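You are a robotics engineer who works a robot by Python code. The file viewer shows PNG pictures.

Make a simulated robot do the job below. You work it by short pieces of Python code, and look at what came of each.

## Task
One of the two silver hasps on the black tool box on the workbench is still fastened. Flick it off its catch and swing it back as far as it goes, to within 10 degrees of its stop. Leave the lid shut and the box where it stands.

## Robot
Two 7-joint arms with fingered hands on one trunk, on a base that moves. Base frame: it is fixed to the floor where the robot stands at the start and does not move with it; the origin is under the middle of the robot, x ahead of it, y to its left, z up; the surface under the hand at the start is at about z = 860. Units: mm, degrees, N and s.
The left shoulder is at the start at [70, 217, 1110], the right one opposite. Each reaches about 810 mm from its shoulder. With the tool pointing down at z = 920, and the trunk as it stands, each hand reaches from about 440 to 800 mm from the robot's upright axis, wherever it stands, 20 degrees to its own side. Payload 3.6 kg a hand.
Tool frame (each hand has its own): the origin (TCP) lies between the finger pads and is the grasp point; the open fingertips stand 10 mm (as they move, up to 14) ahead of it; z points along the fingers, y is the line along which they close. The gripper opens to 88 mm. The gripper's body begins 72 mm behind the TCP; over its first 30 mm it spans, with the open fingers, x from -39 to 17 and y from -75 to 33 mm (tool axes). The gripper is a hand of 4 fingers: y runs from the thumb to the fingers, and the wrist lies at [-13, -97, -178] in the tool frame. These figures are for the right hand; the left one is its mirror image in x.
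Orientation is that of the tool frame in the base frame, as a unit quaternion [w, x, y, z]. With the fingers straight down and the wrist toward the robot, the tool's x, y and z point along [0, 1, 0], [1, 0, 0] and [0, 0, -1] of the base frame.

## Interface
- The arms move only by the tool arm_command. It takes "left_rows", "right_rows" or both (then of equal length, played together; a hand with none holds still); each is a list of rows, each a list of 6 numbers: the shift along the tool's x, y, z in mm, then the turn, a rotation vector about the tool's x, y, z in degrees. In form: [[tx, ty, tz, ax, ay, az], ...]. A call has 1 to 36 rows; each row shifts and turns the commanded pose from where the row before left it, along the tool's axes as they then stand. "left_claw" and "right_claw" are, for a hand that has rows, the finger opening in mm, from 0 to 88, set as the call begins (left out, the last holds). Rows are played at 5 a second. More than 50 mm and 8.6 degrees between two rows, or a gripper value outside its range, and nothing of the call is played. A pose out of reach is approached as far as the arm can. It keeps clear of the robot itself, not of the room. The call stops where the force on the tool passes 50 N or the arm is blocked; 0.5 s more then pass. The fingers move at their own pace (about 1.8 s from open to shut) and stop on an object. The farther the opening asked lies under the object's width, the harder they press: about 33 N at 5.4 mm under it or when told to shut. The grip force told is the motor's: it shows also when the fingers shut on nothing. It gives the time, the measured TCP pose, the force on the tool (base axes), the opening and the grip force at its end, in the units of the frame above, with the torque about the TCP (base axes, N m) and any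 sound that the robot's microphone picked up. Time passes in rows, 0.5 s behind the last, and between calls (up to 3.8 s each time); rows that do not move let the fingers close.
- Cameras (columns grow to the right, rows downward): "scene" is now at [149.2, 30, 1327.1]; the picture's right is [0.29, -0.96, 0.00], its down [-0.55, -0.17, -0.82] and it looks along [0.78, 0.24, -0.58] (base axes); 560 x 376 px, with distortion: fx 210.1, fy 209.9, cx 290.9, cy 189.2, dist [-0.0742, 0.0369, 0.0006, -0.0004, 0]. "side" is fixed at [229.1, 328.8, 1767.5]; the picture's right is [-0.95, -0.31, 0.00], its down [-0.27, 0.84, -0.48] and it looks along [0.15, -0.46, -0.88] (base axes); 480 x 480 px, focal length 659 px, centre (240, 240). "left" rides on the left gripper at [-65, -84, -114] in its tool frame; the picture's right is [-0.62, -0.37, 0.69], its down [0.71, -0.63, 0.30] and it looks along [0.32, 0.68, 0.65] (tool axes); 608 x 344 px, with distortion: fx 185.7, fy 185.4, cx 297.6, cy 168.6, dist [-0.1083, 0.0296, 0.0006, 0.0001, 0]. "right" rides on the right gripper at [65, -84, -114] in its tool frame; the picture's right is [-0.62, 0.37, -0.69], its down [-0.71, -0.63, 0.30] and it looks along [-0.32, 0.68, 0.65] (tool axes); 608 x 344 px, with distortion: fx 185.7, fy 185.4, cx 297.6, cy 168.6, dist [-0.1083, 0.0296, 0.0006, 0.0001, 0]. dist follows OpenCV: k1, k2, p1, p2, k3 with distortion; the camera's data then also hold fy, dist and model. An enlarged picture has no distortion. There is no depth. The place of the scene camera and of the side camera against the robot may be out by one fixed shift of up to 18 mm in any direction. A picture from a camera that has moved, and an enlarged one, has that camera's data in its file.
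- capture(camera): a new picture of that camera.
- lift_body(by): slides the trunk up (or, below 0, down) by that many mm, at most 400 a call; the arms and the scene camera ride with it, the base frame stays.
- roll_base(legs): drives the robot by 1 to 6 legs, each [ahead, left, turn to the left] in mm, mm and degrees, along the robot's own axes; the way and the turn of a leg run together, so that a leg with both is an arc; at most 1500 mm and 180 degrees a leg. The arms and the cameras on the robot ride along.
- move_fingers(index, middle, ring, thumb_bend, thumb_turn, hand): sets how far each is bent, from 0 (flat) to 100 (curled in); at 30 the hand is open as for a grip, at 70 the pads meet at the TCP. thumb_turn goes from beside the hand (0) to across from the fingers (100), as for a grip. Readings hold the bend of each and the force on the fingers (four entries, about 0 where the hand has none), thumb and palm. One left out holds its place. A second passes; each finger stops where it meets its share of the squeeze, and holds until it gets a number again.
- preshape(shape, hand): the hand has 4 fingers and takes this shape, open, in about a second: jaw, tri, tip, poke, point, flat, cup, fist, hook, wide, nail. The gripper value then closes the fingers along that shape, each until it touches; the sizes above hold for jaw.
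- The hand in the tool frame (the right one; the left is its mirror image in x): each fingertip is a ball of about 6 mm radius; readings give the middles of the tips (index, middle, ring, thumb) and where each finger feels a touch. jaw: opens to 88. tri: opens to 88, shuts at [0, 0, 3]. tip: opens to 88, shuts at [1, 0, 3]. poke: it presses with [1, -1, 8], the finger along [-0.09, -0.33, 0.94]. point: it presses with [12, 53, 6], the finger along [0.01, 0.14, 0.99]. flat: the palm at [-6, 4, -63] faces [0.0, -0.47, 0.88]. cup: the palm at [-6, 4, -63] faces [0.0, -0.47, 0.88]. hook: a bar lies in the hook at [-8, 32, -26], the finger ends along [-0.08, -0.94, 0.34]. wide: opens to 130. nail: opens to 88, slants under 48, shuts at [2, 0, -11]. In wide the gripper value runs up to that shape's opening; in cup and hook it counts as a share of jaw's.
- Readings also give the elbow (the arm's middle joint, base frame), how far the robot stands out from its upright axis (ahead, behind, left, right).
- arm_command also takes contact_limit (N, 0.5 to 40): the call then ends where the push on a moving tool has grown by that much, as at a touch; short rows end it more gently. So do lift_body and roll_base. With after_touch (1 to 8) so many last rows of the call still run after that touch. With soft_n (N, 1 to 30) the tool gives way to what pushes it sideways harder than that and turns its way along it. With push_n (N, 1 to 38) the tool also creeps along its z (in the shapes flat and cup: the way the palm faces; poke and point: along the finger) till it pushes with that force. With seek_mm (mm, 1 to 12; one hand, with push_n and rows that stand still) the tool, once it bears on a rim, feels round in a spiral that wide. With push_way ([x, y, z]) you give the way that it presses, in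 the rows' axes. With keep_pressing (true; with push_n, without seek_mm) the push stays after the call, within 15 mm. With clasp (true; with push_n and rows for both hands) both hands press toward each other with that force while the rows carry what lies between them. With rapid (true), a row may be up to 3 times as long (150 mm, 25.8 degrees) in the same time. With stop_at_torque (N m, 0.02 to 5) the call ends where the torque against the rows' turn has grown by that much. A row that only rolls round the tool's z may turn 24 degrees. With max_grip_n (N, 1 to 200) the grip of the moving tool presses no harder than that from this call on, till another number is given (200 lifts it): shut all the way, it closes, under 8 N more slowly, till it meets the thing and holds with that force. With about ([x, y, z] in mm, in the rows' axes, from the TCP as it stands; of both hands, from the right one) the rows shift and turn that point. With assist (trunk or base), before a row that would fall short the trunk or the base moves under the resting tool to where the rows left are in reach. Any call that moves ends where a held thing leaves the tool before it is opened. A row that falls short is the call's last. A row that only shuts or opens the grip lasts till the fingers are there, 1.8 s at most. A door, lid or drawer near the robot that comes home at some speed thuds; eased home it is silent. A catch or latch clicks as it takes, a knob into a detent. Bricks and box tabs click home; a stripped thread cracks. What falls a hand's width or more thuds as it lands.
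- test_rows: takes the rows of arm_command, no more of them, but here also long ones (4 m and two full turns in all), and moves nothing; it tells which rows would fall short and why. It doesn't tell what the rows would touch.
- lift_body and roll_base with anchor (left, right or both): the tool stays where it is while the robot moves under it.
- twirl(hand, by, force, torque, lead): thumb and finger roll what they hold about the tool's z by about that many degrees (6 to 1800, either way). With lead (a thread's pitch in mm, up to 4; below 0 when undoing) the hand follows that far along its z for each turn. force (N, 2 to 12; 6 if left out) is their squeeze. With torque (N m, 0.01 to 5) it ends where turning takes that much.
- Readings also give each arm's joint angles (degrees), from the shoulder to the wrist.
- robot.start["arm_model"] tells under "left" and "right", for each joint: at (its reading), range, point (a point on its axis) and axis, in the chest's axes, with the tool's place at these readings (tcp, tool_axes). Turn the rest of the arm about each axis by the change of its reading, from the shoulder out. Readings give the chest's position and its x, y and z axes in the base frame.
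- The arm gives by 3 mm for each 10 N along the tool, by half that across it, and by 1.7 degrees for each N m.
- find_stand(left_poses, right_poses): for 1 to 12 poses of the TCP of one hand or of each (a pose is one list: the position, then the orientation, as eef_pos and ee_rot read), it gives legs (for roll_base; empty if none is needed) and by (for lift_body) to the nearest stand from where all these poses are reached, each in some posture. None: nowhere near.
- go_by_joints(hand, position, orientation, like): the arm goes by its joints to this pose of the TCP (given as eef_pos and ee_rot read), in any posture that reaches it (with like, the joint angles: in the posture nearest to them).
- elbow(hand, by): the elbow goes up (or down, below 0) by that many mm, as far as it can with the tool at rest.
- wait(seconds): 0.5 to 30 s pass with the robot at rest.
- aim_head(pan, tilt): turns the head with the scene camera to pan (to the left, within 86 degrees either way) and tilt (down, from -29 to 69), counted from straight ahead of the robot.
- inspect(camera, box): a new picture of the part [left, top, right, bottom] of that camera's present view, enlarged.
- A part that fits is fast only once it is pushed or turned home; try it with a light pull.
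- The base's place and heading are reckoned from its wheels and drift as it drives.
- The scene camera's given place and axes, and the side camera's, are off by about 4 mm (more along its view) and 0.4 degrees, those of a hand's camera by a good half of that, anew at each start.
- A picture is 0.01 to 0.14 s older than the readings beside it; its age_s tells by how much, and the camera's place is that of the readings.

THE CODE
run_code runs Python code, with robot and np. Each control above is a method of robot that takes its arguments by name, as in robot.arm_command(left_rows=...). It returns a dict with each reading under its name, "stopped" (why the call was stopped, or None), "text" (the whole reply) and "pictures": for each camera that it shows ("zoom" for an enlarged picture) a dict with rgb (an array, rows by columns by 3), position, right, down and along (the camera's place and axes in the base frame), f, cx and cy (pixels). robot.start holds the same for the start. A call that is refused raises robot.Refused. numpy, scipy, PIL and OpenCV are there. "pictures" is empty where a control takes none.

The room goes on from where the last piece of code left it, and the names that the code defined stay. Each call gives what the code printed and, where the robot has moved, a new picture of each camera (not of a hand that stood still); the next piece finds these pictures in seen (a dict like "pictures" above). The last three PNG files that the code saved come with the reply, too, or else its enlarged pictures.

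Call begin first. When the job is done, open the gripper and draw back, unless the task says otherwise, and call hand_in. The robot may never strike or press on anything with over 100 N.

Request:
begin()

```text
The code runs in /workdir/runs/start0.
time: 0.0
left_eef_pos: [465.2, 305.3, 1181.8]
left_ee_rot: [-0.001, 0.707, 0.707, -0.001]
left_contact_force: [0.3, 0.3, 0.1]
left_torque: [0.02, 0.01, 0.02]
left_width: 87.7
left_finger_force: 0.0
left_shape: jaw
left_bend: [30.0, 30.0, 30.0, 30.0, 97.0]
left_finger forces: [0.1, 0.1, 0.1, 0.0, 0.1, 0.0]
left_fingertips: [[-4.8, 48.3, 1.7], [8.1, 49.7, 3.3], [24.3, 50.4, -0.3], [0.0, -50.5, 0.8]]
left_joint angles: [75.6, 58.1, -23.7, 107.8, 70.7, -114.6, 30.6]
left_elbow: [228.1, 445.8, 1096.7]
right_eef_pos: [567.7, -122.6, 1114.9]
right_ee_rot: [0.0, 0.707, 0.707, 0.0]
right_contact_force: [-1.0, 0.6, -0.4]
right_torque: [0.01, -0.03, 0.01]
right_width: 87.6
right_finger_force: 0.1
right_shape: jaw
right_bend: [30.0, 30.0, 30.0, 30.0, 97.0]
right_finger forces: [0.0, 0.0, 0.0, 0.0, 0.1, 0.0]
right_fingertips: [[5.8, 49.4, 2.1], [-8.8, 50.0, 2.9], [-23.1, 49.5, -0.6], [0.0, -49.8, 0.6]]
right_joint angles: [92.1, 37.0, -61.5, 95.3, -116.8, 97.5, -130.4]
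right_elbow: [307.7, -365.7, 1129.7]
trunk travel left (down, up): [-600.0, 340.0]
robot x, y, heading: [4.1, 2.2, -0.1]
stands out: [632.0, 326.0, 524.0, 440.0]
chest position: [0.7, 0.0, 1110.5]
chest axes: [[1.0, 0.0, 0.0], [0.0, 1.0, 0.0], [0.0, 0.0, 1.0]]
head pan, tilt: [16.8, 35.4]
at 0 s; pictures: scene, right, left, side
```

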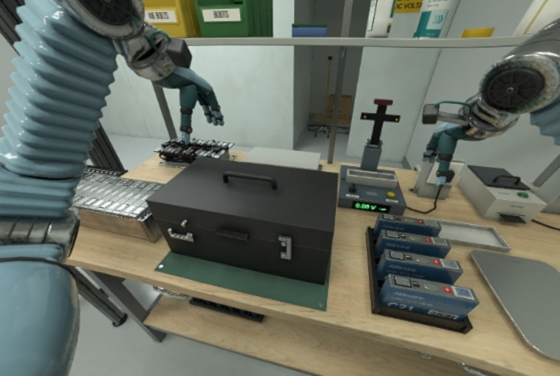

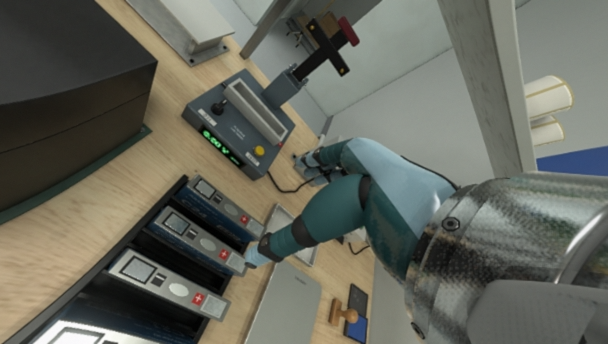

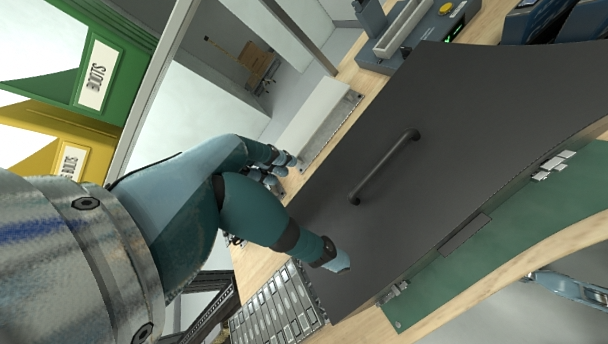

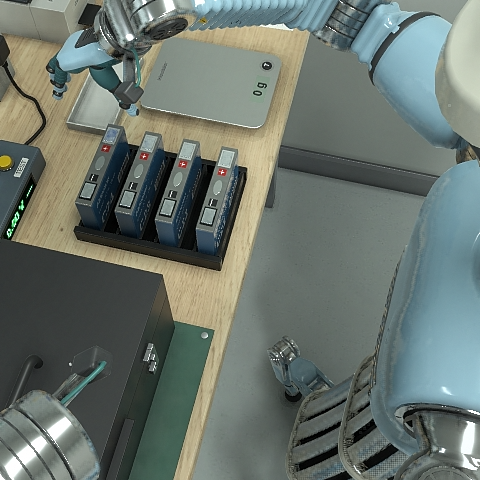

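```python
from PIL import Image
def sv(p,name):
    Image.fromarray(np.asarray(p['rgb']).astype('uint8')).save(name)
def info(p):
    print({k:(np.round(v,4).tolist() if k not in('rgb','model') else None) for k,v in p.items() if k!='rgb' and not isinstance(v,str)})
r=robot.inspect(camera='scene',box=[255,220,315,275]); sv(r['pictures']['zoom'],'a.png'); info(r['pictures']['zoom']); zR=r['pictures']['zoom']
r=robot.inspect(camera='scene',box=[150,205,210,260]); sv(r['pictures']['zoom'],'b.png'); info(r['pictures']['zoom']); zL=r['pictures']['zoom']
r=robot.inspect(camera='side',box=[115,320,195,400]); sv(r['pictures']['zoom'],'c.png'); info(r['pictures']['zoom']); zS=r['pictures']['zoom']
for k,p in robot.start['pictures'].items(): print(k); info(p)
print(robot.start['arm_model'])
```

```text
{'position': [149.2, 30.0, 1327.1], 'right': [0.2896, -0.9571, 0.0], 'down': [-0.5545, -0.1678, -0.8151], 'along': [0.7801, 0.2361, -0.5794], 'f': 1406.1, 'cx': 320.0, 'cy': -206.9, 'age_s': 0.045}
{'position': [149.2, 30.0, 1327.1], 'right': [0.2896, -0.9571, 0.0], 'down': [-0.5545, -0.1678, -0.8151], 'along': [0.7801, 0.2361, -0.5794], 'f': 1383.5, 'cx': 1026.9, 'cy': -105.4, 'age_s': 0.045}
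{'position': [229.1, 328.8, 1767.5], 'right': [-0.9518, -0.3068, 0.0], 'down': [-0.2692, 0.8353, -0.4793], 'along': [0.147, -0.4562, -0.8776], 'f': 3956.4, 'cx': 750.0, 'cy': -480.0, 'age_s': 0.025}
scene
{'position': [149.2, 30.0, 1327.1], 'right': [0.2896, -0.9571, 0.0], 'down': [-0.5545, -0.1678, -0.8151], 'along': [0.7801, 0.2361, -0.5794], 'f': 210.1, 'cx': 290.9, 'cy': 189.2, 'fy': 209.9, 'dist': [-0.0742, 0.0369, 0.0006, -0.0004, 0.0], 'age_s': 0.045}
right
{'position': [484.6, -58.3, 1229.2], 'right': [0.3691, -0.6207, 0.6918], 'down': [-0.6297, -0.7144, -0.305], 'along': [0.6835, -0.3231, -0.6546], 'f': 185.7, 'cx': 297.6, 'cy': 168.6, 'fy': 185.4, 'dist': [-0.1083, 0.0296, 0.0006, 0.0001, 0.0], 'age_s': 0.041}
left
{'position': [381.8, 241.7, 1294.2], 'right': [-0.3665, -0.6208, -0.6931], 'down': [-0.6314, 0.713, -0.3048], 'along': [0.6834, 0.3259, -0.6532], 'f': 185.7, 'cx': 297.6, 'cy': 168.6, 'fy': 185.4, 'dist': [-0.1083, 0.0296, 0.0006, 0.0001, 0.0], 'age_s': 0.02}
side
{'position': [229.1, 328.8, 1767.5], 'right': [-0.9518, -0.3068, 0.0], 'down': [-0.2692, 0.8353, -0.4793], 'along': [0.147, -0.4562, -0.8776], 'f': 659.4, 'cx': 240.0, 'cy': 240.0, 'age_s': 0.025}
{'left': {'at': [75.6, 58.09, -23.72, 107.84, 70.73, -114.6, 30.58], 'range': [[-66.0, 170.0], [-23.0, 147.0], [-147.0, 147.0], [2.0, 144.0], [-164.0, 164.0], [-115.0, 115.0], [-172.0, 172.0]], 'point': [[70.0, 149.2, 0.0], [70.0, 217.2, 0.0], [112.5, 287.8, -10.9], [228.2, 446.3, -13.0], [286.1, 420.2, 73.5], [368.3, 318.7, 249.9], [401.4, 318.7, 206.0]], 'axis': [[0.0, -1.0, 0.0], [0.2486, 0.0, 0.9686], [-0.512, -0.8489, 0.1314], [0.6527, -0.484, -0.5828], [-0.3747, 0.4624, -0.8036], [-0.4062, -0.861, -0.3061], [-0.6019, 0.0, 0.7986]], 'slides': [False, False, False, False, False, False, False],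 'tcp': [465.2, 306.1, 72.1], 'tool_axes': [[-0.0001, 1.0, -0.0001], [1.0, 0.0001, 0.0001], [0.0001, -0.0001, -1.0]]}, 'right': {'at': [92.07, 36.95, -61.52, 95.31, -116.83, 97.48, -130.41], 'range': [[-66.0, 170.0], [-23.0, 147.0], [-147.0, 147.0], [2.0, 144.0], [-164.0, 164.0], [-115.0, 115.0], [-172.0, 172.0]], 'point': [[70.0, -149.2, 0.0], [70.0, -217.2, 0.0], [136.4, -267.2, 2.4], [306.2, -363.4, 22.4], [375.7, -300.9, 75.3], [471.2, -135.2, 183.0], [504.3, -135.2, 139.1]], 'axis': [[0.0, -1.0, 0.0], [0.0361, 0.0, -0.9993], [0.7986, -0.6012, 0.0288], [-0.3182, -0.381, 0.8681], [0.4349, 0.755, 0.4908], [-0.6081, 0.6482, -0.4583], [0.6019, 0.0, -0.7986]], 'slides': [False, False, False, False, False, False, False], 'tcp': [568.1, -122.6, 5.2], 'tool_axes': [[0.0, 1.0, 0.0], [1.0, 0.0, 0.0001], [0.0001, 0.0, -1.0]]}}
at 0 s; pictures: a.png, b.png, c.png
```

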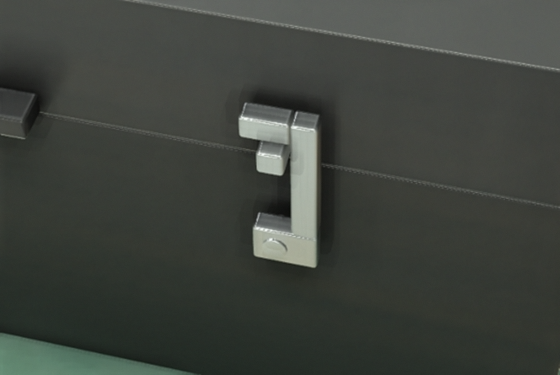

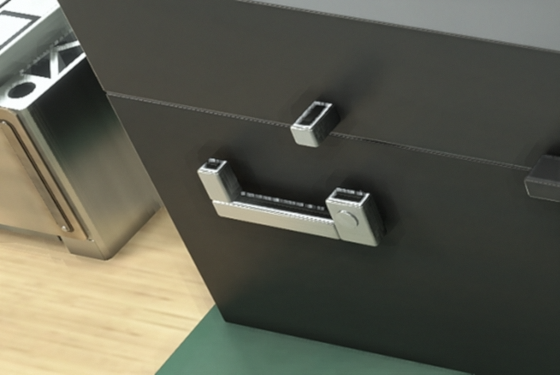

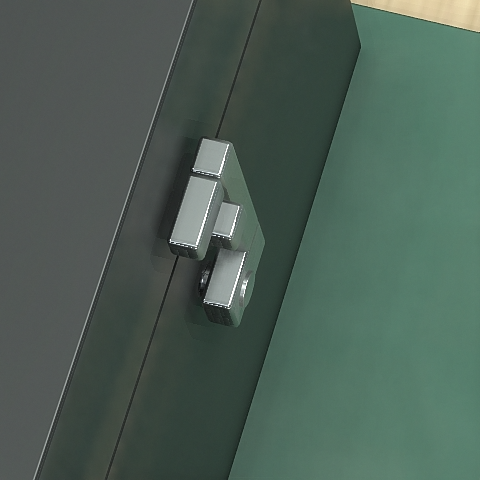

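```python
r=robot.inspect(camera='left',box=[520,135,590,195]); sv(r['pictures']['zoom'],'a.png'); info(r['pictures']['zoom']); zLR=r['pictures']['zoom']
r=robot.inspect(camera='left',box=[365,265,425,315]); sv(r['pictures']['zoom'],'b.png'); info(r['pictures']['zoom']); zLL=r['pictures']['zoom']
r=robot.inspect(camera='scene',box=[130,140,360,320]); sv(r['pictures']['zoom'],'c.png'); info(r['pictures']['zoom']); zB=r['pictures']['zoom']
```

```text
{'position': [381.8, 241.7, 1294.2], 'right': [-0.3665, -0.6208, -0.6931], 'down': [-0.6314, 0.713, -0.3048], 'along': [0.6834, 0.3259, -0.6532], 'f': 962.2, 'cx': -1147.9, 'cy': 194.6, 'age_s': 0.02}
{'position': [381.8, 241.7, 1294.2], 'right': [-0.3665, -0.6208, -0.6931], 'down': [-0.6314, 0.713, -0.3048], 'along': [0.6834, 0.3259, -0.6532], 'f': 1061.8, 'cx': -297.5, 'cy': -575.4, 'age_s': 0.02}
{'position': [149.2, 30.0, 1327.1], 'right': [0.2896, -0.9571, 0.0], 'down': [-0.5545, -0.1678, -0.8151], 'along': [0.7801, 0.2361, -0.5794], 'f': 422.6, 'cx': 376.1, 'cy': 102.5, 'age_s': 0.045}
at 0 s; pictures: a.png, b.png, c.png
```

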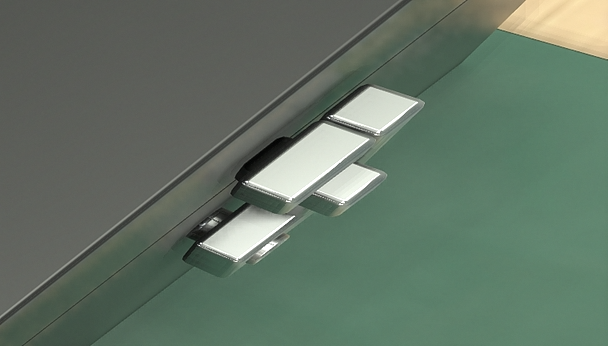

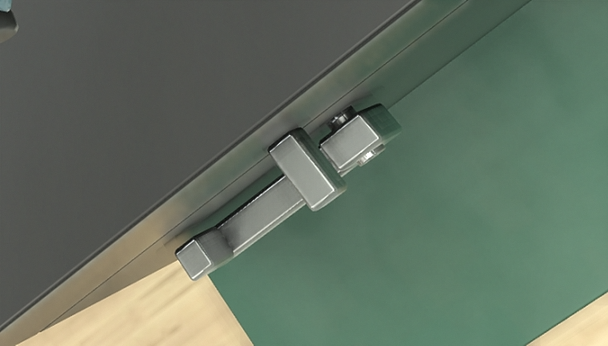

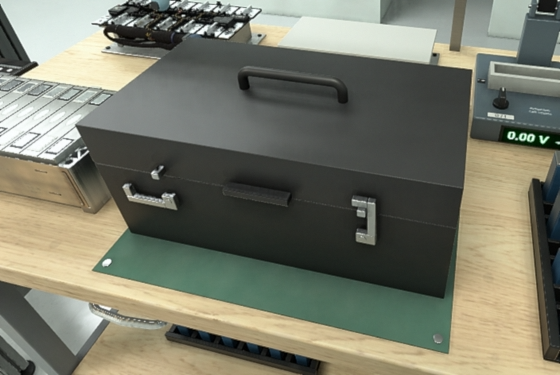

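```python
import cv2
def ray(p,u,v):
    if 'dist' in p and p['dist'] is not None:
        K=np.array([[p['f'],0,p['cx']],[0,p.get('fy',p['f']),p['cy']],[0,0,1]])
        x,y=cv2.undistortPoints(np.array([[[u,v]]],float),K,np.array(p['dist'],float))[0,0]
    else:
        x,y=(u-p['cx'])/p['f'],(v-p['cy'])/p['f']
    d=np.array(p['along'])+x*np.array(p['right'])+y*np.array(p['down'])
    return np.array(p['position'],float),d/np.linalg.norm(d)
def tri(*obs):
    A=np.zeros((3,3));b=np.zeros(3);rs=[]
    for p,u,v in obs:
        o,d=ray(p,u,v);M=np.eye(3)-np.outer(d,d);A+=M;b+=M@o;rs.append((o,M))
    X=np.linalg.solve(A,b)
    return np.round(X,1),[round(float(np.linalg.norm(M@(X-o))),1) for o,M in rs]
def onplane(p,u,v,n,P):
    o,d=ray(p,u,v);n=np.array(n,float);t=(np.array(P)-o)@n/(d@n);return o+t*d
def proj(p,X):
    q=np.array(X,float)-np.array(p['position']);x=q@np.array(p['right']);y=q@np.array(p['down']);z=q@np.array(p['along'])
    if 'dist' in p and p['dist'] is not None:
        K=np.array([[p['f'],0,p['cx']],[0,p.get('fy',p['f']),p['cy']],[0,0,1]])
        return cv2.projectPoints(np.array([[x,y,z]]),np.zeros(3),np.zeros(3),K,np.array(p['dist'],float))[0][0,0]
    return np.array([p['cx']+p['f']*x/z,p['cy']+p['f']*y/z])
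pts={'hookFL':[(zS,199,246),(zR,239,117),(zLR,290,200)],
'hookBL':[(zS,169,242),(zR,245,102),(zLR,243,181)],
'armFR':[(zS,229,141),(zR,317,129),(zLR,420,101)],
'armBR':[(zS,203,138),(zR,320,114),(zLR,369,85)],
'pivot':[(zS,247,289),(zR,274,247),(zLR,270,250)],
}
for k,o in pts.items():
    print(k,tri(*o),tri(o[0],o[1]),tri(o[1],o[2]),tri(o[0],o[2]))
S=robot.start['pictures']
print('lidFR',tri((S['side'],162,274),(zB,463,187)))
print('lidFL',tri((S['left'],333,323),(zB,77,126)))
print('Lpivot',tri((zLL,372,155),(zL,347,220)))
print('Lpeg',tri((zLL,324,198),(zL,304,126)))
print('Lhooktip',tri((zLL,193,258),(zL,211,165)))
```

```text
hookFL (array([ 406.6,  133.6, 1014.2]), [7.7, 1.7, 9.0]) (array([ 405.2,  129.5, 1020.9]), [2.4, 2.4]) (array([ 407.3,  137.3, 1010.3]), [4.9, 4.9]) (array([409. , 128.2, 995.3]), [8.2, 8.2])
hookBL (array([ 412.6,  134.1, 1013.9]), [7.3, 1.9, 8.8]) (array([ 411.5,  130.1, 1020.1]), [2.2, 2.2]) (array([ 413.1,  137.6, 1010.3]), [5.1, 5.1]) (array([415.3, 128.5, 993.9]), [7.9, 7.9])
armFR (array([ 409.1,  111. , 1012.8]), [7.6, 2.3, 9.3]) (array([ 408. ,  107.2, 1020. ]), [2.2, 2.2]) (array([ 409.4,  114.5, 1009.7]), [5.5, 5.5]) (array([412.9, 101.1, 983.8]), [7.9, 7.9])
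armBR (array([ 414.5,  111.8, 1013. ]), [7.3, 2.4, 9.1]) (array([ 413.2,  108.1, 1020.1]), [2.0, 2.0]) (array([ 414.9,  115.2, 1009.9]), [5.4, 5.4]) (array([419.4, 100.4, 979.5]), [7.5, 7.5])
pivot (array([406.3, 124.1, 958.8]), [7.6, 1.6, 9.1]) (array([405.4, 120.1, 965.6]), [2.5, 2.5]) (array([406.6, 127.6, 954.4]), [5.1, 5.1]) (array([406.3, 123.5, 954.5]), [8.4, 8.4])
lidFR (array([ 423.5,   30.7, 1049.4]), [1.9, 1.9])
lidFL (array([ 392.1,  434. , 1048.3]), [0.3, 0.3])
Lpivot (array([388. , 348. , 962.3]), [2.6, 2.6])
Lpeg (array([ 385.4,  346.3, 1010.2]), [2.7, 2.7])
Lhooktip (array([387.6, 398. , 974.7]), [1.6, 1.6])
at 0 s; pictures: none, as the robot has not moved
```

```python
from scipy.spatial.transform import Rotation as Rot
def q2R(q): return Rot.from_quat([q[1],q[2],q[3],q[0]]).as_matrix()
def R2q(R):
    x,y,z,w=Rot.from_matrix(R).as_quat(); return [float(w),float(x),float(y),float(z)]
def toolR(pitch,yaw,roll=0):
    # pitch: tool z below horizontal; yaw: to the left
    p=np.radians(pitch)
    z=np.array([np.cos(p),0,-np.sin(p)]);y=np.array([np.sin(p),0,np.cos(p)]);x=np.cross(y,z)
    return Rot.from_euler('z',yaw,degrees=True).as_matrix()@np.c_[x,y,z]@Rot.from_euler('z',roll,degrees=True).as_matrix()
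for hand,tip in (('left',np.array([-12,53,0])),('right',np.array([12,53,0]))):
  for pitch in (30,45,60):
    for yaw in (-20,4,25):
        R=toolR(pitch,yaw)
        poses=[(np.array(P)-R@tip).tolist()+R2q(R) for P in ([360,140,1015],[410,140,1012],[413,80,990],[413,80,945])]
        try:
            r=robot.find_stand(**{hand+'_poses':poses})
            print(hand,pitch,yaw,r['text'][:200].replace('\n',' | '))
        except Exception as e: print(hand,pitch,yaw,e)
```

```text
left 30 -20 legs: [] | by: 100.0
left 30 4 legs: [] | by: 100.0
left 30 25 legs: [] | by: 100.0
left 45 -20 legs: [] | by: 200.0
left 45 4 legs: [] | by: 200.0
left 45 25 legs: [] | by: 200.0
left 60 -20 legs: [[-150.0, 0.0, 0.0]] | by: 0.0
left 60 4 legs: [] | by: 300.0
left 60 25 legs: [] | by: 200.0
right 30 -20 legs: [[-75.0, 75.0, 0.0]] | by: 0.0
right 30 4 legs: [[-75.0, 0.0, 0.0]] | by: 0.0
right 30 25 legs: [[-75.0, 0.0, 0.0]] | by: 0.0
right 45 -20 legs: [[-75.0, 75.0, 0.0]] | by: 100.0
right 45 4 legs: [[-75.0, 0.0, 0.0]] | by: 0.0
right 45 25 legs: [[-75.0, 0.0, 0.0]] | by: 0.0
right 60 -20 legs: [[-75.0, 75.0, 0.0]] | by: 0.0
right 60 4 legs: [[-75.0, 0.0, 0.0]] | by: 0.0
right 60 25 legs: [] | by: 100.0
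at 0 s; pictures: scene, side
```

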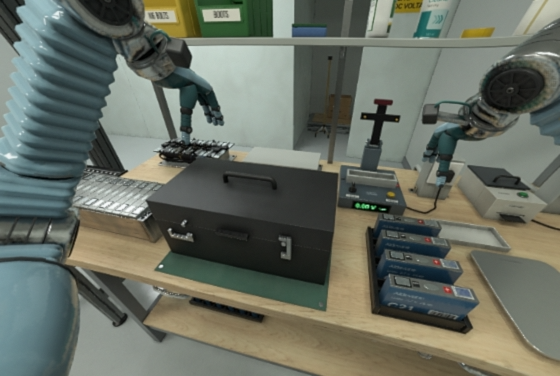

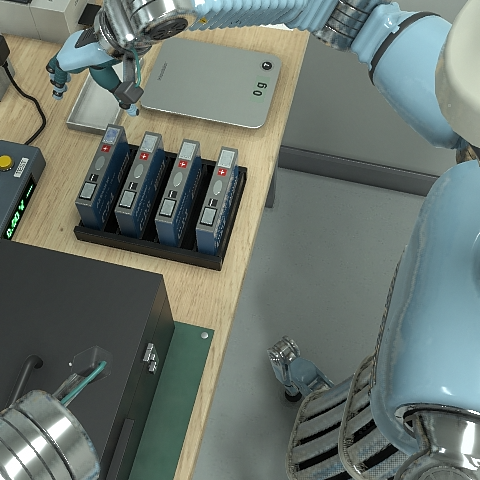

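```python
r=robot.aim_head(pan=85,tilt=45); p=robot.capture(camera='scene')['pictures']['scene']; sv(p,'a.png')
r=robot.aim_head(pan=-85,tilt=45); p=robot.capture(camera='scene')['pictures']['scene']; sv(p,'b.png')
r=robot.aim_head(pan=12,tilt=35)
print(r['text'])
```

```text
time: 6.9
left_eef_pos: [465.2, 305.3, 1181.8]
left_ee_rot: [-0.001, 0.707, 0.707, -0.001]
left_contact_force: [-0.5, 0.3, -0.4]
left_torque: [-0.02, -0.01, 0.01]
left_width: 87.7
left_finger_force: 0.0
left_shape: jaw
left_bend: [30.0, 30.0, 30.0, 30.0, 97.0]
left_finger forces: [0.1, 0.0, 0.0, 0.0, 0.1, 0.0]
left_fingertips: [[-4.8, 48.3, 1.7], [8.1, 49.7, 3.3], [24.3, 50.4, -0.3], [0.0, -50.5, 0.8]]
left_joint angles: [75.6, 58.1, -23.7, 107.8, 70.7, -114.6, 30.6]
left_elbow: [228.1, 445.8, 1096.7]
right_eef_pos: [567.7, -122.6, 1114.9]
right_ee_rot: [0.0, 0.707, 0.707, 0.0]
right_contact_force: [-0.6, -0.2, 0.7]
right_torque: [0.02, 0.01, -0.02]
right_width: 87.6
right_finger_force: 0.1
right_shape: jaw
right_bend: [30.0, 30.0, 30.0, 30.0, 97.0]
right_finger forces: [0.0, 0.1, 0.0, 0.0, 0.0, 0.1]
right_fingertips: [[5.8, 49.4, 2.1], [-8.8, 50.0, 2.9], [-23.1, 49.5, -0.6], [0.0, -49.8, 0.6]]
right_joint angles: [92.1, 37.0, -61.5, 95.3, -116.8, 97.5, -130.4]
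right_elbow: [307.7, -365.7, 1129.7]
trunk travel left (down, up): [-600.0, 340.0]
robot x, y, heading: [4.1, 2.2, -0.1]
stands out: [632.0, 326.0, 524.0, 440.0]
chest position: [0.7, 0.0, 1110.5]
chest axes: [[1.0, 0.0, 0.0], [0.0, 1.0, 0.0], [0.0, 0.0, 1.0]]
head pan, tilt: [12.1, 35.0]
at 7 s; pictures: scene, side, a.png, b.png
```

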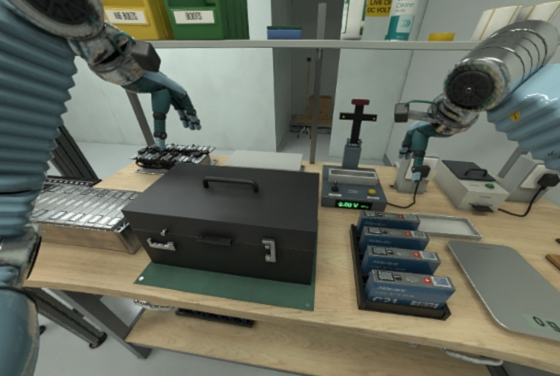

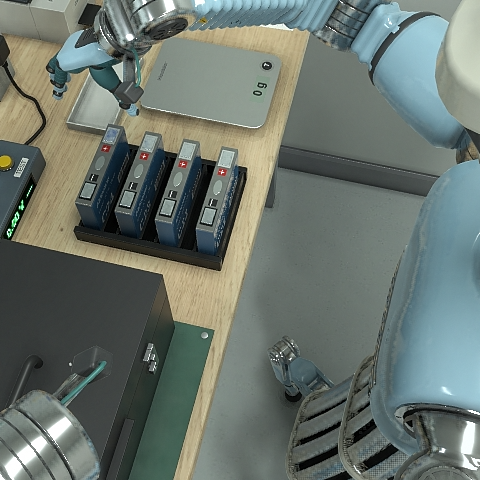

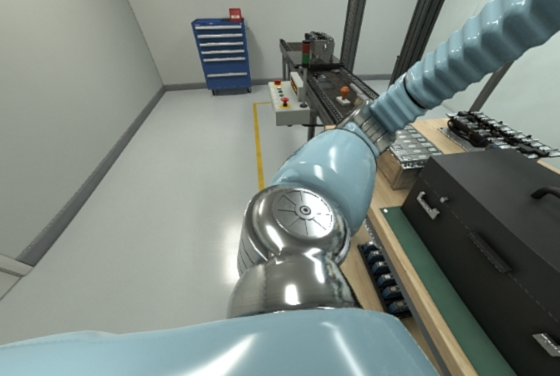

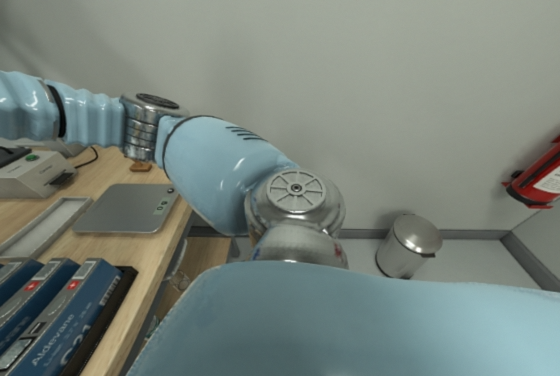

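```python
r=robot.roll_base(legs=[[-220,0,0]]); print(r['stopped'])
r=robot.preshape(shape='point',hand='left'); 
r=robot.aim_head(pan=10,tilt=30)
print(r['text']); last=r
```

```text
None
time: 13.5
left_eef_pos: [250.5, 310.0, 1181.4]
left_ee_rot: [0.0, 0.705, 0.709, 0.0]
left_contact_force: [-0.1, 0.6, 0.8]
left_torque: [0.0, 0.01, -0.03]
left_width: 0.0
left_finger_force: 0.1
left_shape: point
left_bend: [29.0, 100.0, 100.0, 98.0, 87.0]
left_finger forces: [0.1, 0.0, 0.0, 0.0, 0.0, 0.0]
left_fingertips: [[-10.8, 50.1, 1.9], [8.2, -5.7, -48.2], [20.2, -8.2, -52.2], [-14.1, 26.2, -22.0]]
left_joint angles: [75.5, 58.1, -23.7, 107.9, 70.7, -114.6, 30.6]
left_elbow: [12.8, 449.1, 1097.4]
right_eef_pos: [353.8, -118.2, 1114.2]
right_ee_rot: [0.0, 0.706, 0.708, 0.0]
right_contact_force: [0.1, -0.3, -0.3]
right_torque: [0.02, -0.01, -0.01]
right_width: 87.6
right_finger_force: 0.0
right_shape: jaw
right_bend: [30.0, 30.0, 30.0, 30.0, 97.0]
right_finger forces: [0.0, 0.0, 0.0, 0.0, 0.0, 0.0]
right_fingertips: [[5.8, 49.4, 2.1], [-8.8, 50.0, 2.9], [-23.1, 49.5, -0.6], [0.0, -49.8, 0.6]]
right_joint angles: [92.0, 37.0, -61.5, 95.4, -116.8, 97.5, -130.4]
right_elbow: [94.5, -361.6, 1134.6]
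trunk travel left (down, up): [-600.0, 340.0]
robot x, y, heading: [-213.9, 3.2, -0.1]
stands out: [632.0, 323.0, 524.0, 440.0]
chest position: [-213.1, 1.7, 1110.4]
chest axes: [[1.0, 0.0042, 0.0001], [-0.0042, 1.0, 0.0], [-0.0001, 0.0, 1.0]]
head pan, tilt: [10.0, 30.0]
at 14 s; pictures: scene, right, left, side
```

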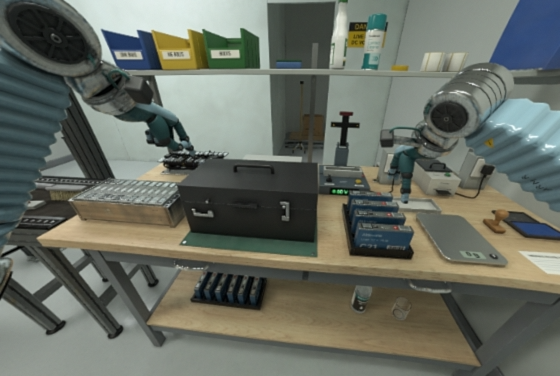

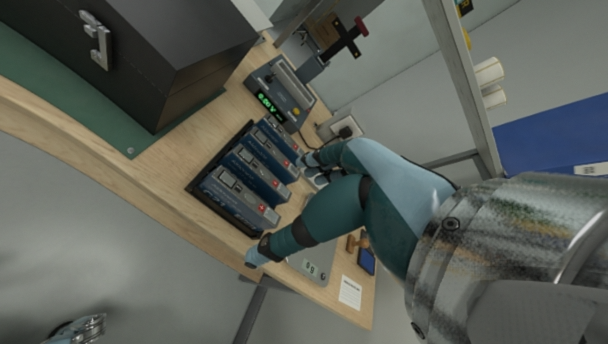

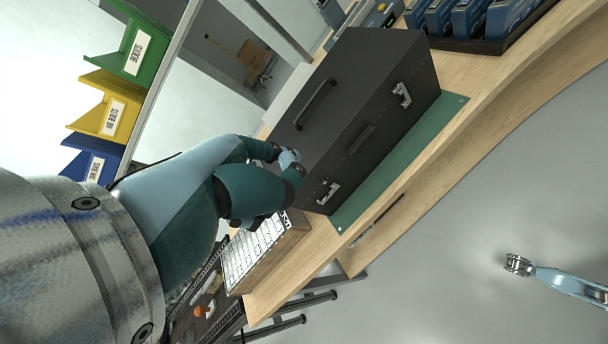

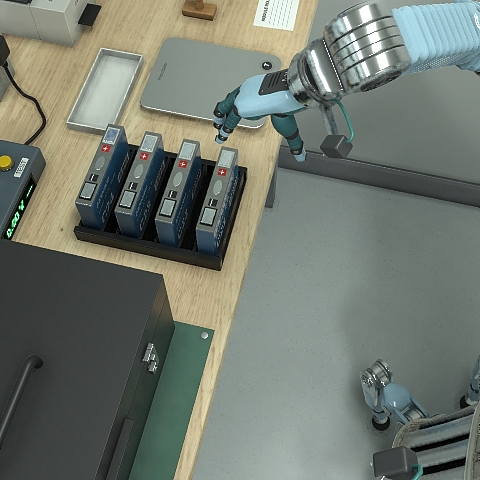

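```python
from scipy.spatial.transform import Slerp
def pose(r,h='left'): return np.array(r[h+'_eef_pos'],float),q2R(r[h+'_ee_rot'])
def rows_to(p0,R0,way,step=30,astep=6):
    rows=[];p,R=p0.copy(),R0.copy()
    for p1,R1 in way:
        p1=np.array(p1,float);rv=Rot.from_matrix(R.T@R1).as_rotvec()
        n=int(max(1,np.ceil(np.linalg.norm(p1-p)/step),np.ceil(np.degrees(np.linalg.norm(rv))/astep)))
        d=(p1-p)/n
        for i in range(n):
            rows.append([float(v) for v in np.r_[R.T@d,np.degrees(rv/n)]])
            p=p+d;R=R@Rot.from_rotvec(rv/n).as_matrix()
    return rows
TIP=np.array([-10.8,50.1,1.9])
def tipof(r):
    p,R=pose(r);return p+R@np.array(r['left_fingertips'][0])
Rw=toolR(35,4)
p0,R0=pose(last)
tgt=np.array([320,150,1040.])-Rw@TIP
rows=rows_to(p0,R0,[(tgt,Rw)])
print(len(rows),tgt)
print(robot.test_rows(left_rows=rows)['text'])
rows2=rows_to(p0,R0,[(tgt,Rw)]+[(np.array(P)-Rw@TIP,Rw) for P in ([410,145,1015],[412,100,1000],[414,80,960],[414,100,920])],step=60,astep=10)
print(robot.test_rows(left_rows=rows2)['text'])
```

```text
10 [ 289.02785291  158.66058899 1000.05027781]
left hand would fall short: row 7, 8, 9, 10 (row 7: joint 4 at its end (1 is at the shoulder); short by 21.0 mm and 5.0 degrees; another posture of the arm reaches the last pose; with assist the robot looks for a place from which the rows are in reach)
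left fingertips at the last pose, as now bent (base frame): [[320.0, 149.0, 1040.0], [246.0, 163.0, 1023.0], [240.0, 176.0, 1024.0], [286.0, 143.0, 1035.0]]
left hand would fall short: row 4, 5, 6 (row 4: joint 4 at its end (1 is at the shoulder); short by 10.0 mm and 2.0 degrees; another posture of the arm reaches the last pose; with assist the robot looks for a place from which the rows are in reach)
left fingertips at the last pose, as now bent (base frame): [[414.0, 99.0, 920.0], [340.0, 113.0, 903.0], [334.0, 125.0, 904.0], [380.0, 92.0, 915.0]]
at 14 s; pictures: scene, side
```

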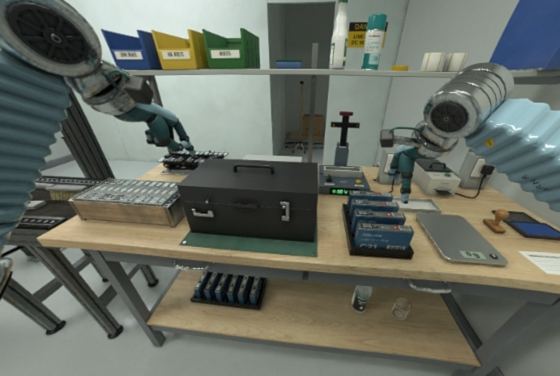

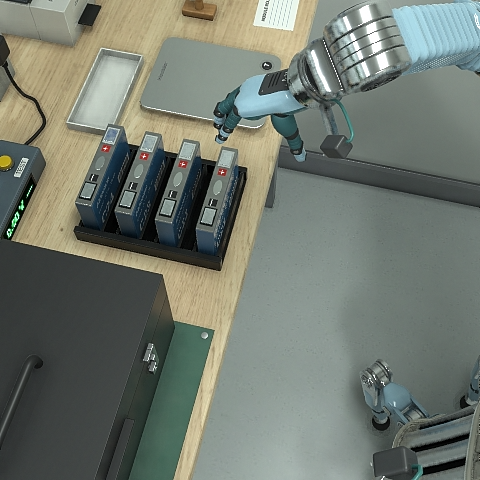

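```python
AM=robot.start['arm_model']
def fk(h,q,full=False):
    m=AM[h];R=np.eye(3);t=np.zeros(3);P=[]
    for i in range(7):
        a=np.array(m['axis'][i]);a=a/np.linalg.norm(a);p=np.array(m['point'][i])
        P.append(R@p+t)
        Ri=Rot.from_rotvec(a*np.radians(q[i]-m['at'][i])).as_matrix()
        t=R@(p-Ri@p)+t;R=R@Ri
    T=R@np.array(m['tcp'])+t;RT=R@np.array(m['tool_axes']).T
    return (T,RT,np.array(P)) if full else (T,RT)
for q4 in (90,100,110,120,130,144):
    q=list(AM['left']['at']);q[3]=q4
    T,RT,P=fk('left',q,True);print(q4,np.linalg.norm(P[5]-P[1]))
for P in ([320,150,1040],[410,145,1015],[414,80,960]):
    w=np.array(P)-Rw@TIP+Rw@np.array([13,-97,-178]);print(w,np.linalg.norm(w-np.array([-143,219,1110])))
for way in ([(np.array([340,150,1090.])-Rw@TIP,Rw)],[(np.array([360,150,1050.])-Rw@TIP,Rw)]):
    print(robot.test_rows(left_rows=rows_to(p0,R0,way))['text'])
```

```text
90 466.5981338887482
100 431.748463137536
110 393.6842713576759
120 352.7182902906986
130 309.19971847855334
144 244.75315758777745
[  87.16575282  157.57676056 1022.68913518] 253.7169194804192
[177.16575282 152.57676056 997.68913518] 345.73383747305024
[181.16575282  87.57676056 942.68913518] 387.7478931645903
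every row is in reach
left fingertips at the last pose, as now bent (base frame): [[340.0, 149.0, 1090.0], [266.0, 163.0, 1073.0], [260.0, 176.0, 1074.0], [306.0, 143.0, 1085.0]]
every row is in reach
left fingertips at the last pose, as now bent (base frame): [[360.0, 149.0, 1050.0], [286.0, 163.0, 1033.0], [280.0, 175.0, 1034.0], [326.0, 143.0, 1045.0]]
at 14 s; pictures: scene, side
```

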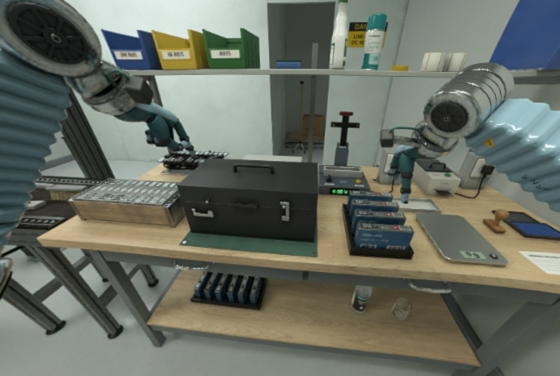

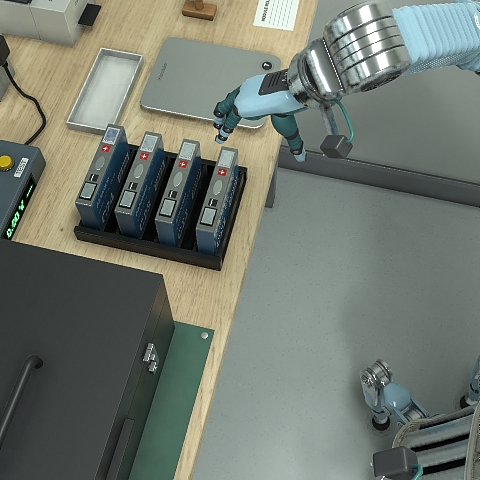

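```python
r=robot.roll_base(legs=[[-100,0,0]]); last=r
p0,R0=pose(last)
rows=rows_to(p0,R0,[(np.array([320,160,1050.])-Rw@TIP,Rw)],step=20,astep=4)
t=robot.test_rows(left_rows=rows)['text'];print(len(rows),t)
if 'every row' in t:
    last=robot.arm_command(left_rows=rows);print(last['text']);print(tipof(last))
```

```text
14 every row is in reach
left fingertips at the last pose, as now bent (base frame): [[320.0, 160.0, 1050.0], [246.0, 174.0, 1032.0], [240.0, 186.0, 1034.0], [286.0, 153.0, 1044.0]]
time: 19.3
left_eef_pos: [290.4, 166.9, 1011.3]
left_ee_rot: [0.313, 0.605, 0.648, 0.34]
left_contact_force: [0.2, -0.5, -0.5]
left_torque: [-0.01, -0.03, -0.01]
left_width: 0.0
left_finger_force: 0.1
left_shape: point
left_bend: [29.0, 100.0, 100.0, 98.0, 87.0]
left_finger forces: [0.0, 0.1, 0.0, 0.1, 0.0, 0.0]
left_fingertips: [[-10.8, 50.1, 1.9], [8.2, -5.7, -48.2], [20.2, -8.2, -52.2], [-14.1, 26.2, -22.0]]
left_joint angles: [36.9, 48.9, -46.4, 122.3, -21.9, -60.8, 73.5]
left_elbow: [-106.8, 413.9, 959.7]
right_eef_pos: [257.7, -119.2, 1115.1]
right_ee_rot: [0.0, 0.705, 0.709, -0.001]
right_contact_force: [0.5, -0.1, 0.2]
right_torque: [0.02, 0.02, 0.01]
right_width: 87.6
right_finger_force: 0.0
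right_shape: jaw
right_bend: [30.0, 30.0, 30.0, 30.0, 97.0]
right_finger forces: [0.1, 0.1, 0.1, 0.0, 0.0, 0.0]
right_fingertips: [[5.8, 49.4, 2.1], [-8.8, 50.0, 2.9], [-23.1, 49.5, -0.6], [0.0, -49.8, 0.6]]
right_joint angles: [92.3, 36.8, -61.5, 95.0, -116.7, 97.6, -130.5]
right_elbow: [-3.3, -359.1, 1131.7]
left joints allow a turn about the tool's z of: [290.0, -110.0]
trunk travel left (down, up): [-600.0, 340.0]
robot x, y, heading: [-311.3, 0.5, 0.6]
stands out: [640.0, 323.0, 487.0, 440.0]
chest position: [-311.1, 0.6, 1108.2]
chest axes: [[1.0, 0.0046, -0.0003], [-0.0046, 1.0, 0.0002], [0.0003, -0.0002, 1.0]]
head pan, tilt: [10.0, 30.0]
[ 321.3593648   158.06248137 1051.22087168]
at 19 s; pictures: scene, right, left, side
```

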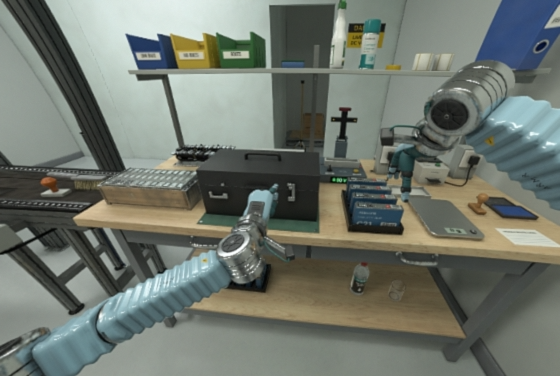

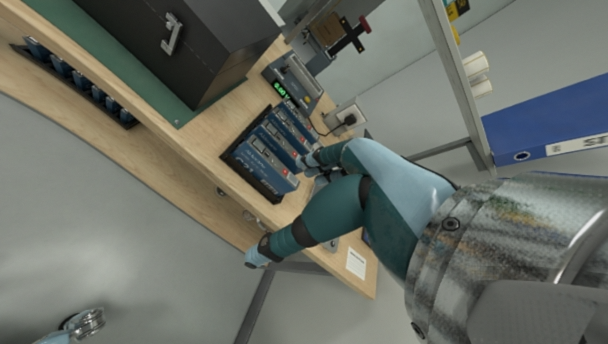

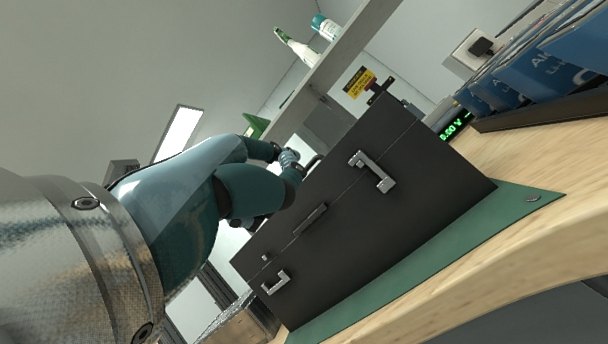

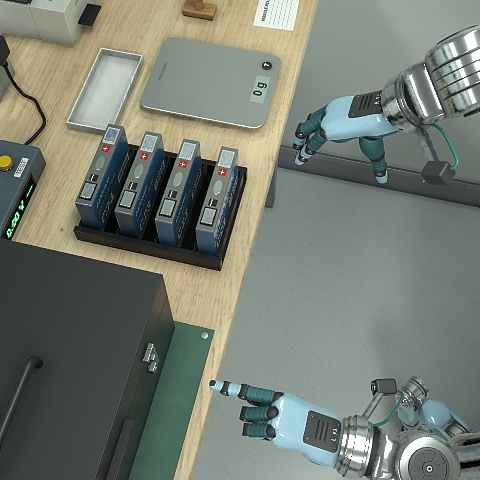

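```python
def zoom(cam,box,name=None):
    p=robot.inspect(camera=cam,box=[int(round(b)) for b in box])['pictures']['zoom']
    if name: sv(p,name)
    return p
A1=zoom('left',[325,140,425,200],'a.png')
A2=zoom('right',[125,5,225,65],'b.png')
A3=zoom('side',[130,315,250,435],'c.png')
for p in (A1,A2,A3): info(p)
print(proj(A3,tipof(last)))
```

```text
{'position': [154.6, 93.8, 1004.6], 'right': [0.3985, -0.5904, -0.7019], 'down': [-0.1624, 0.7077, -0.6876], 'along': [0.9026, 0.388, 0.1862], 'f': 1013.9, 'cx': -137.5, 'cy': 164.9, 'age_s': 0.021}
{'position': [174.0, -56.6, 1227.7], 'right': [0.3711, -0.6189, 0.6922], 'down': [-0.6275, -0.7166, -0.3043], 'along': [0.6844, -0.3215, -0.6544], 'f': 878.4, 'cx': 938.2, 'cy': 861.9, 'age_s': 0.041}
{'position': [229.2, 328.8, 1767.5], 'right': [-0.9518, -0.3068, 0.0], 'down': [-0.2692, 0.8353, -0.4793], 'along': [0.147, -0.4562, -0.8776], 'f': 2637.6, 'cx': 440.0, 'cy': -300.0, 'age_s': 0.025}
[310.56406023 344.29013872]
at 19 s; pictures: a.png, b.png, c.png
```

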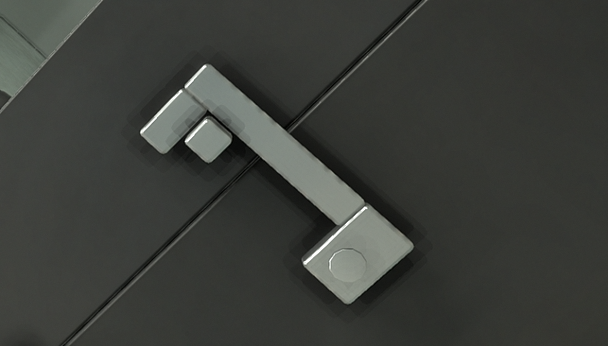

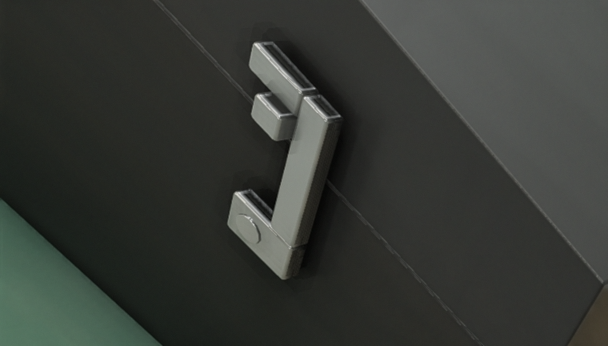

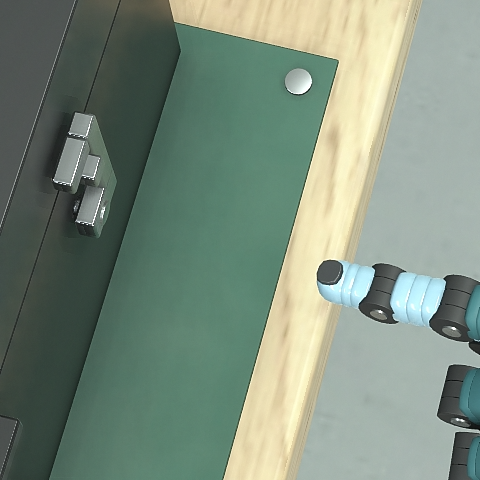

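```python
pts={'pivot':[(A1,347,265),(A2,248,229)],
'hookTopFL':[(A1,140,133),(A2,253,44)],
'armTopFR':[(A1,208,65),(A2,328,121)],
'baseBotR':[(A1,414,247),(A2,284,279)],
'baseBotL':[(A1,347,305),(A2,228,223)],
'pegC':[(A1,208,141),(A2,266,117)],
}
for k,o in pts.items(): print(k,tri(*o))
print('lidFR',tri((seen['left'] if 'left' in seen else last['pictures']['left'],385,91),(A2,604,284)))
A4=zoom('left',[240,240,320,305],'a.png')
A5=zoom('left',[255,125,345,185],'b.png')
A6=zoom('scene',[195,165,325,235],'c.png')
print(proj(A5,tipof(last)))
```

```text
pivot (array([411.7, 135.4, 952.5]), [0.4, 0.4])
hookTopFL (array([ 410.5,  144.4, 1008. ]), [0.9, 0.9])
armTopFR (array([ 413.2,  122.2, 1008. ]), [0.4, 0.4])
baseBotR (array([414.4, 122.8, 945.5]), [0.1, 0.1])
baseBotL (array([413.1, 142.8, 945.5]), [0.3, 0.3])
pegC (array([408.2, 134.7, 995.3]), [0.5, 0.5])
lidFR (array([ 426.7,   45. , 1037.8]), [0.4, 0.4])
[266.00496751 173.22460495]
at 19 s; pictures: a.png, b.png, c.png
```

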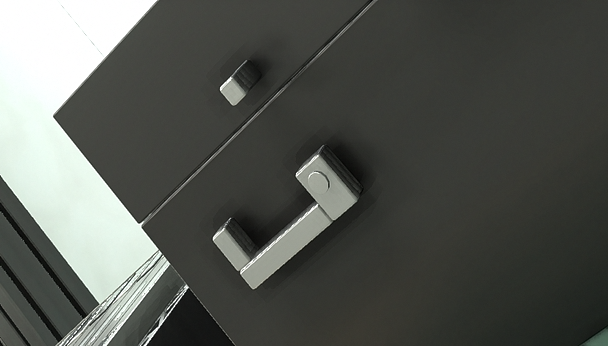

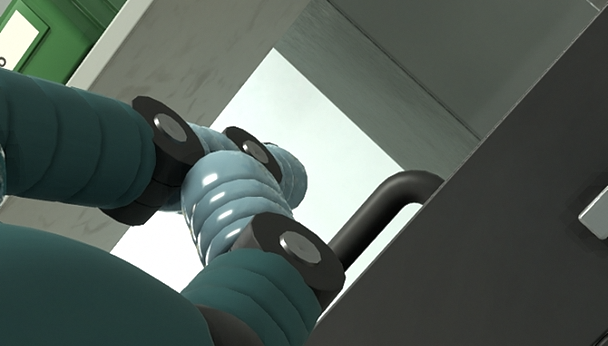

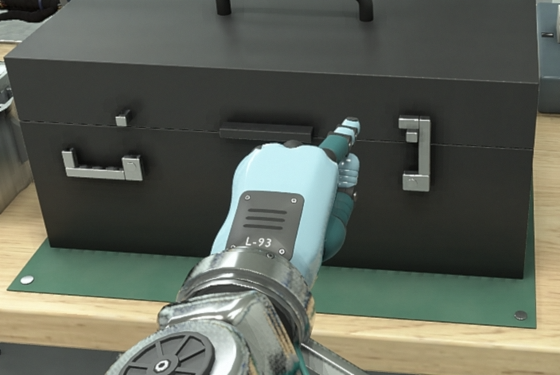

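```python
yaw=np.radians(4.5)
N=np.array([np.cos(yaw),np.sin(yaw),0]);U=np.array([np.sin(yaw),-np.cos(yaw),0]);V=np.array([0,0,1.])
PV=np.array([412.5,135.4,952.5])  # pivot on hasp's outer face
def F(u,v,d=0): return PV+u*U+v*V+d*N
def toF(P): P=np.array(P)-PV; return np.round([P@U,P@V,P@N],1)
def rect(p,u0=-35,u1=75,v0=-30,v1=75,s=7,d=0,name=None,marks=()):
    us=np.arange(u0,u1,1/s);vs=np.arange(v1,v0,-1/s)
    uu,vv=np.meshgrid(us,vs)
    X=PV+uu[...,None]*U+vv[...,None]*V+d*N-np.array(p['position'])
    x=X@np.array(p['right']);y=X@np.array(p['down']);z=X@np.array(p['along'])
    mx=(p['cx']+p['f']*x/z).astype('float32');my=(p['cy']+p['f']*y/z).astype('float32')
    im=cv2.remap(np.asarray(p['rgb']).astype('uint8'),mx,my,cv2.INTER_CUBIC)
    im=np.ascontiguousarray(im)
    for u in range(int(np.ceil(u0/10))*10,int(u1),10):
        for v in range(int(np.ceil(v0/10))*10,int(v1),10):
            cv2.drawMarker(im,(int((u-u0)*s),int((v1-v)*s)),(255,0,0) if u==0 or v==0 else (255,255,0),cv2.MARKER_CROSS,6,1)
        cv2.putText(im,str(u),(int((u-u0)*s)-8,12),0,0.4,(0,255,255),1)
    for v in range(int(np.ceil(v0/10))*10,int(v1),10): cv2.putText(im,str(v),(2,int((v1-v)*s)+4),0,0.4,(0,255,255),1)
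    for (u,v,r) in marks: cv2.circle(im,(int((u-u0)*s),int((v1-v)*s)),int(r*s),(0,255,0),1)
    if name: Image.fromarray(im).save(name)
    return im
rect(A1,name='a.png');rect(A2,name='b.png');rect(A4,u0=-310,u1=-200,name='c.png');
```

```text
at 19 s; pictures: a.png, b.png, c.png
```

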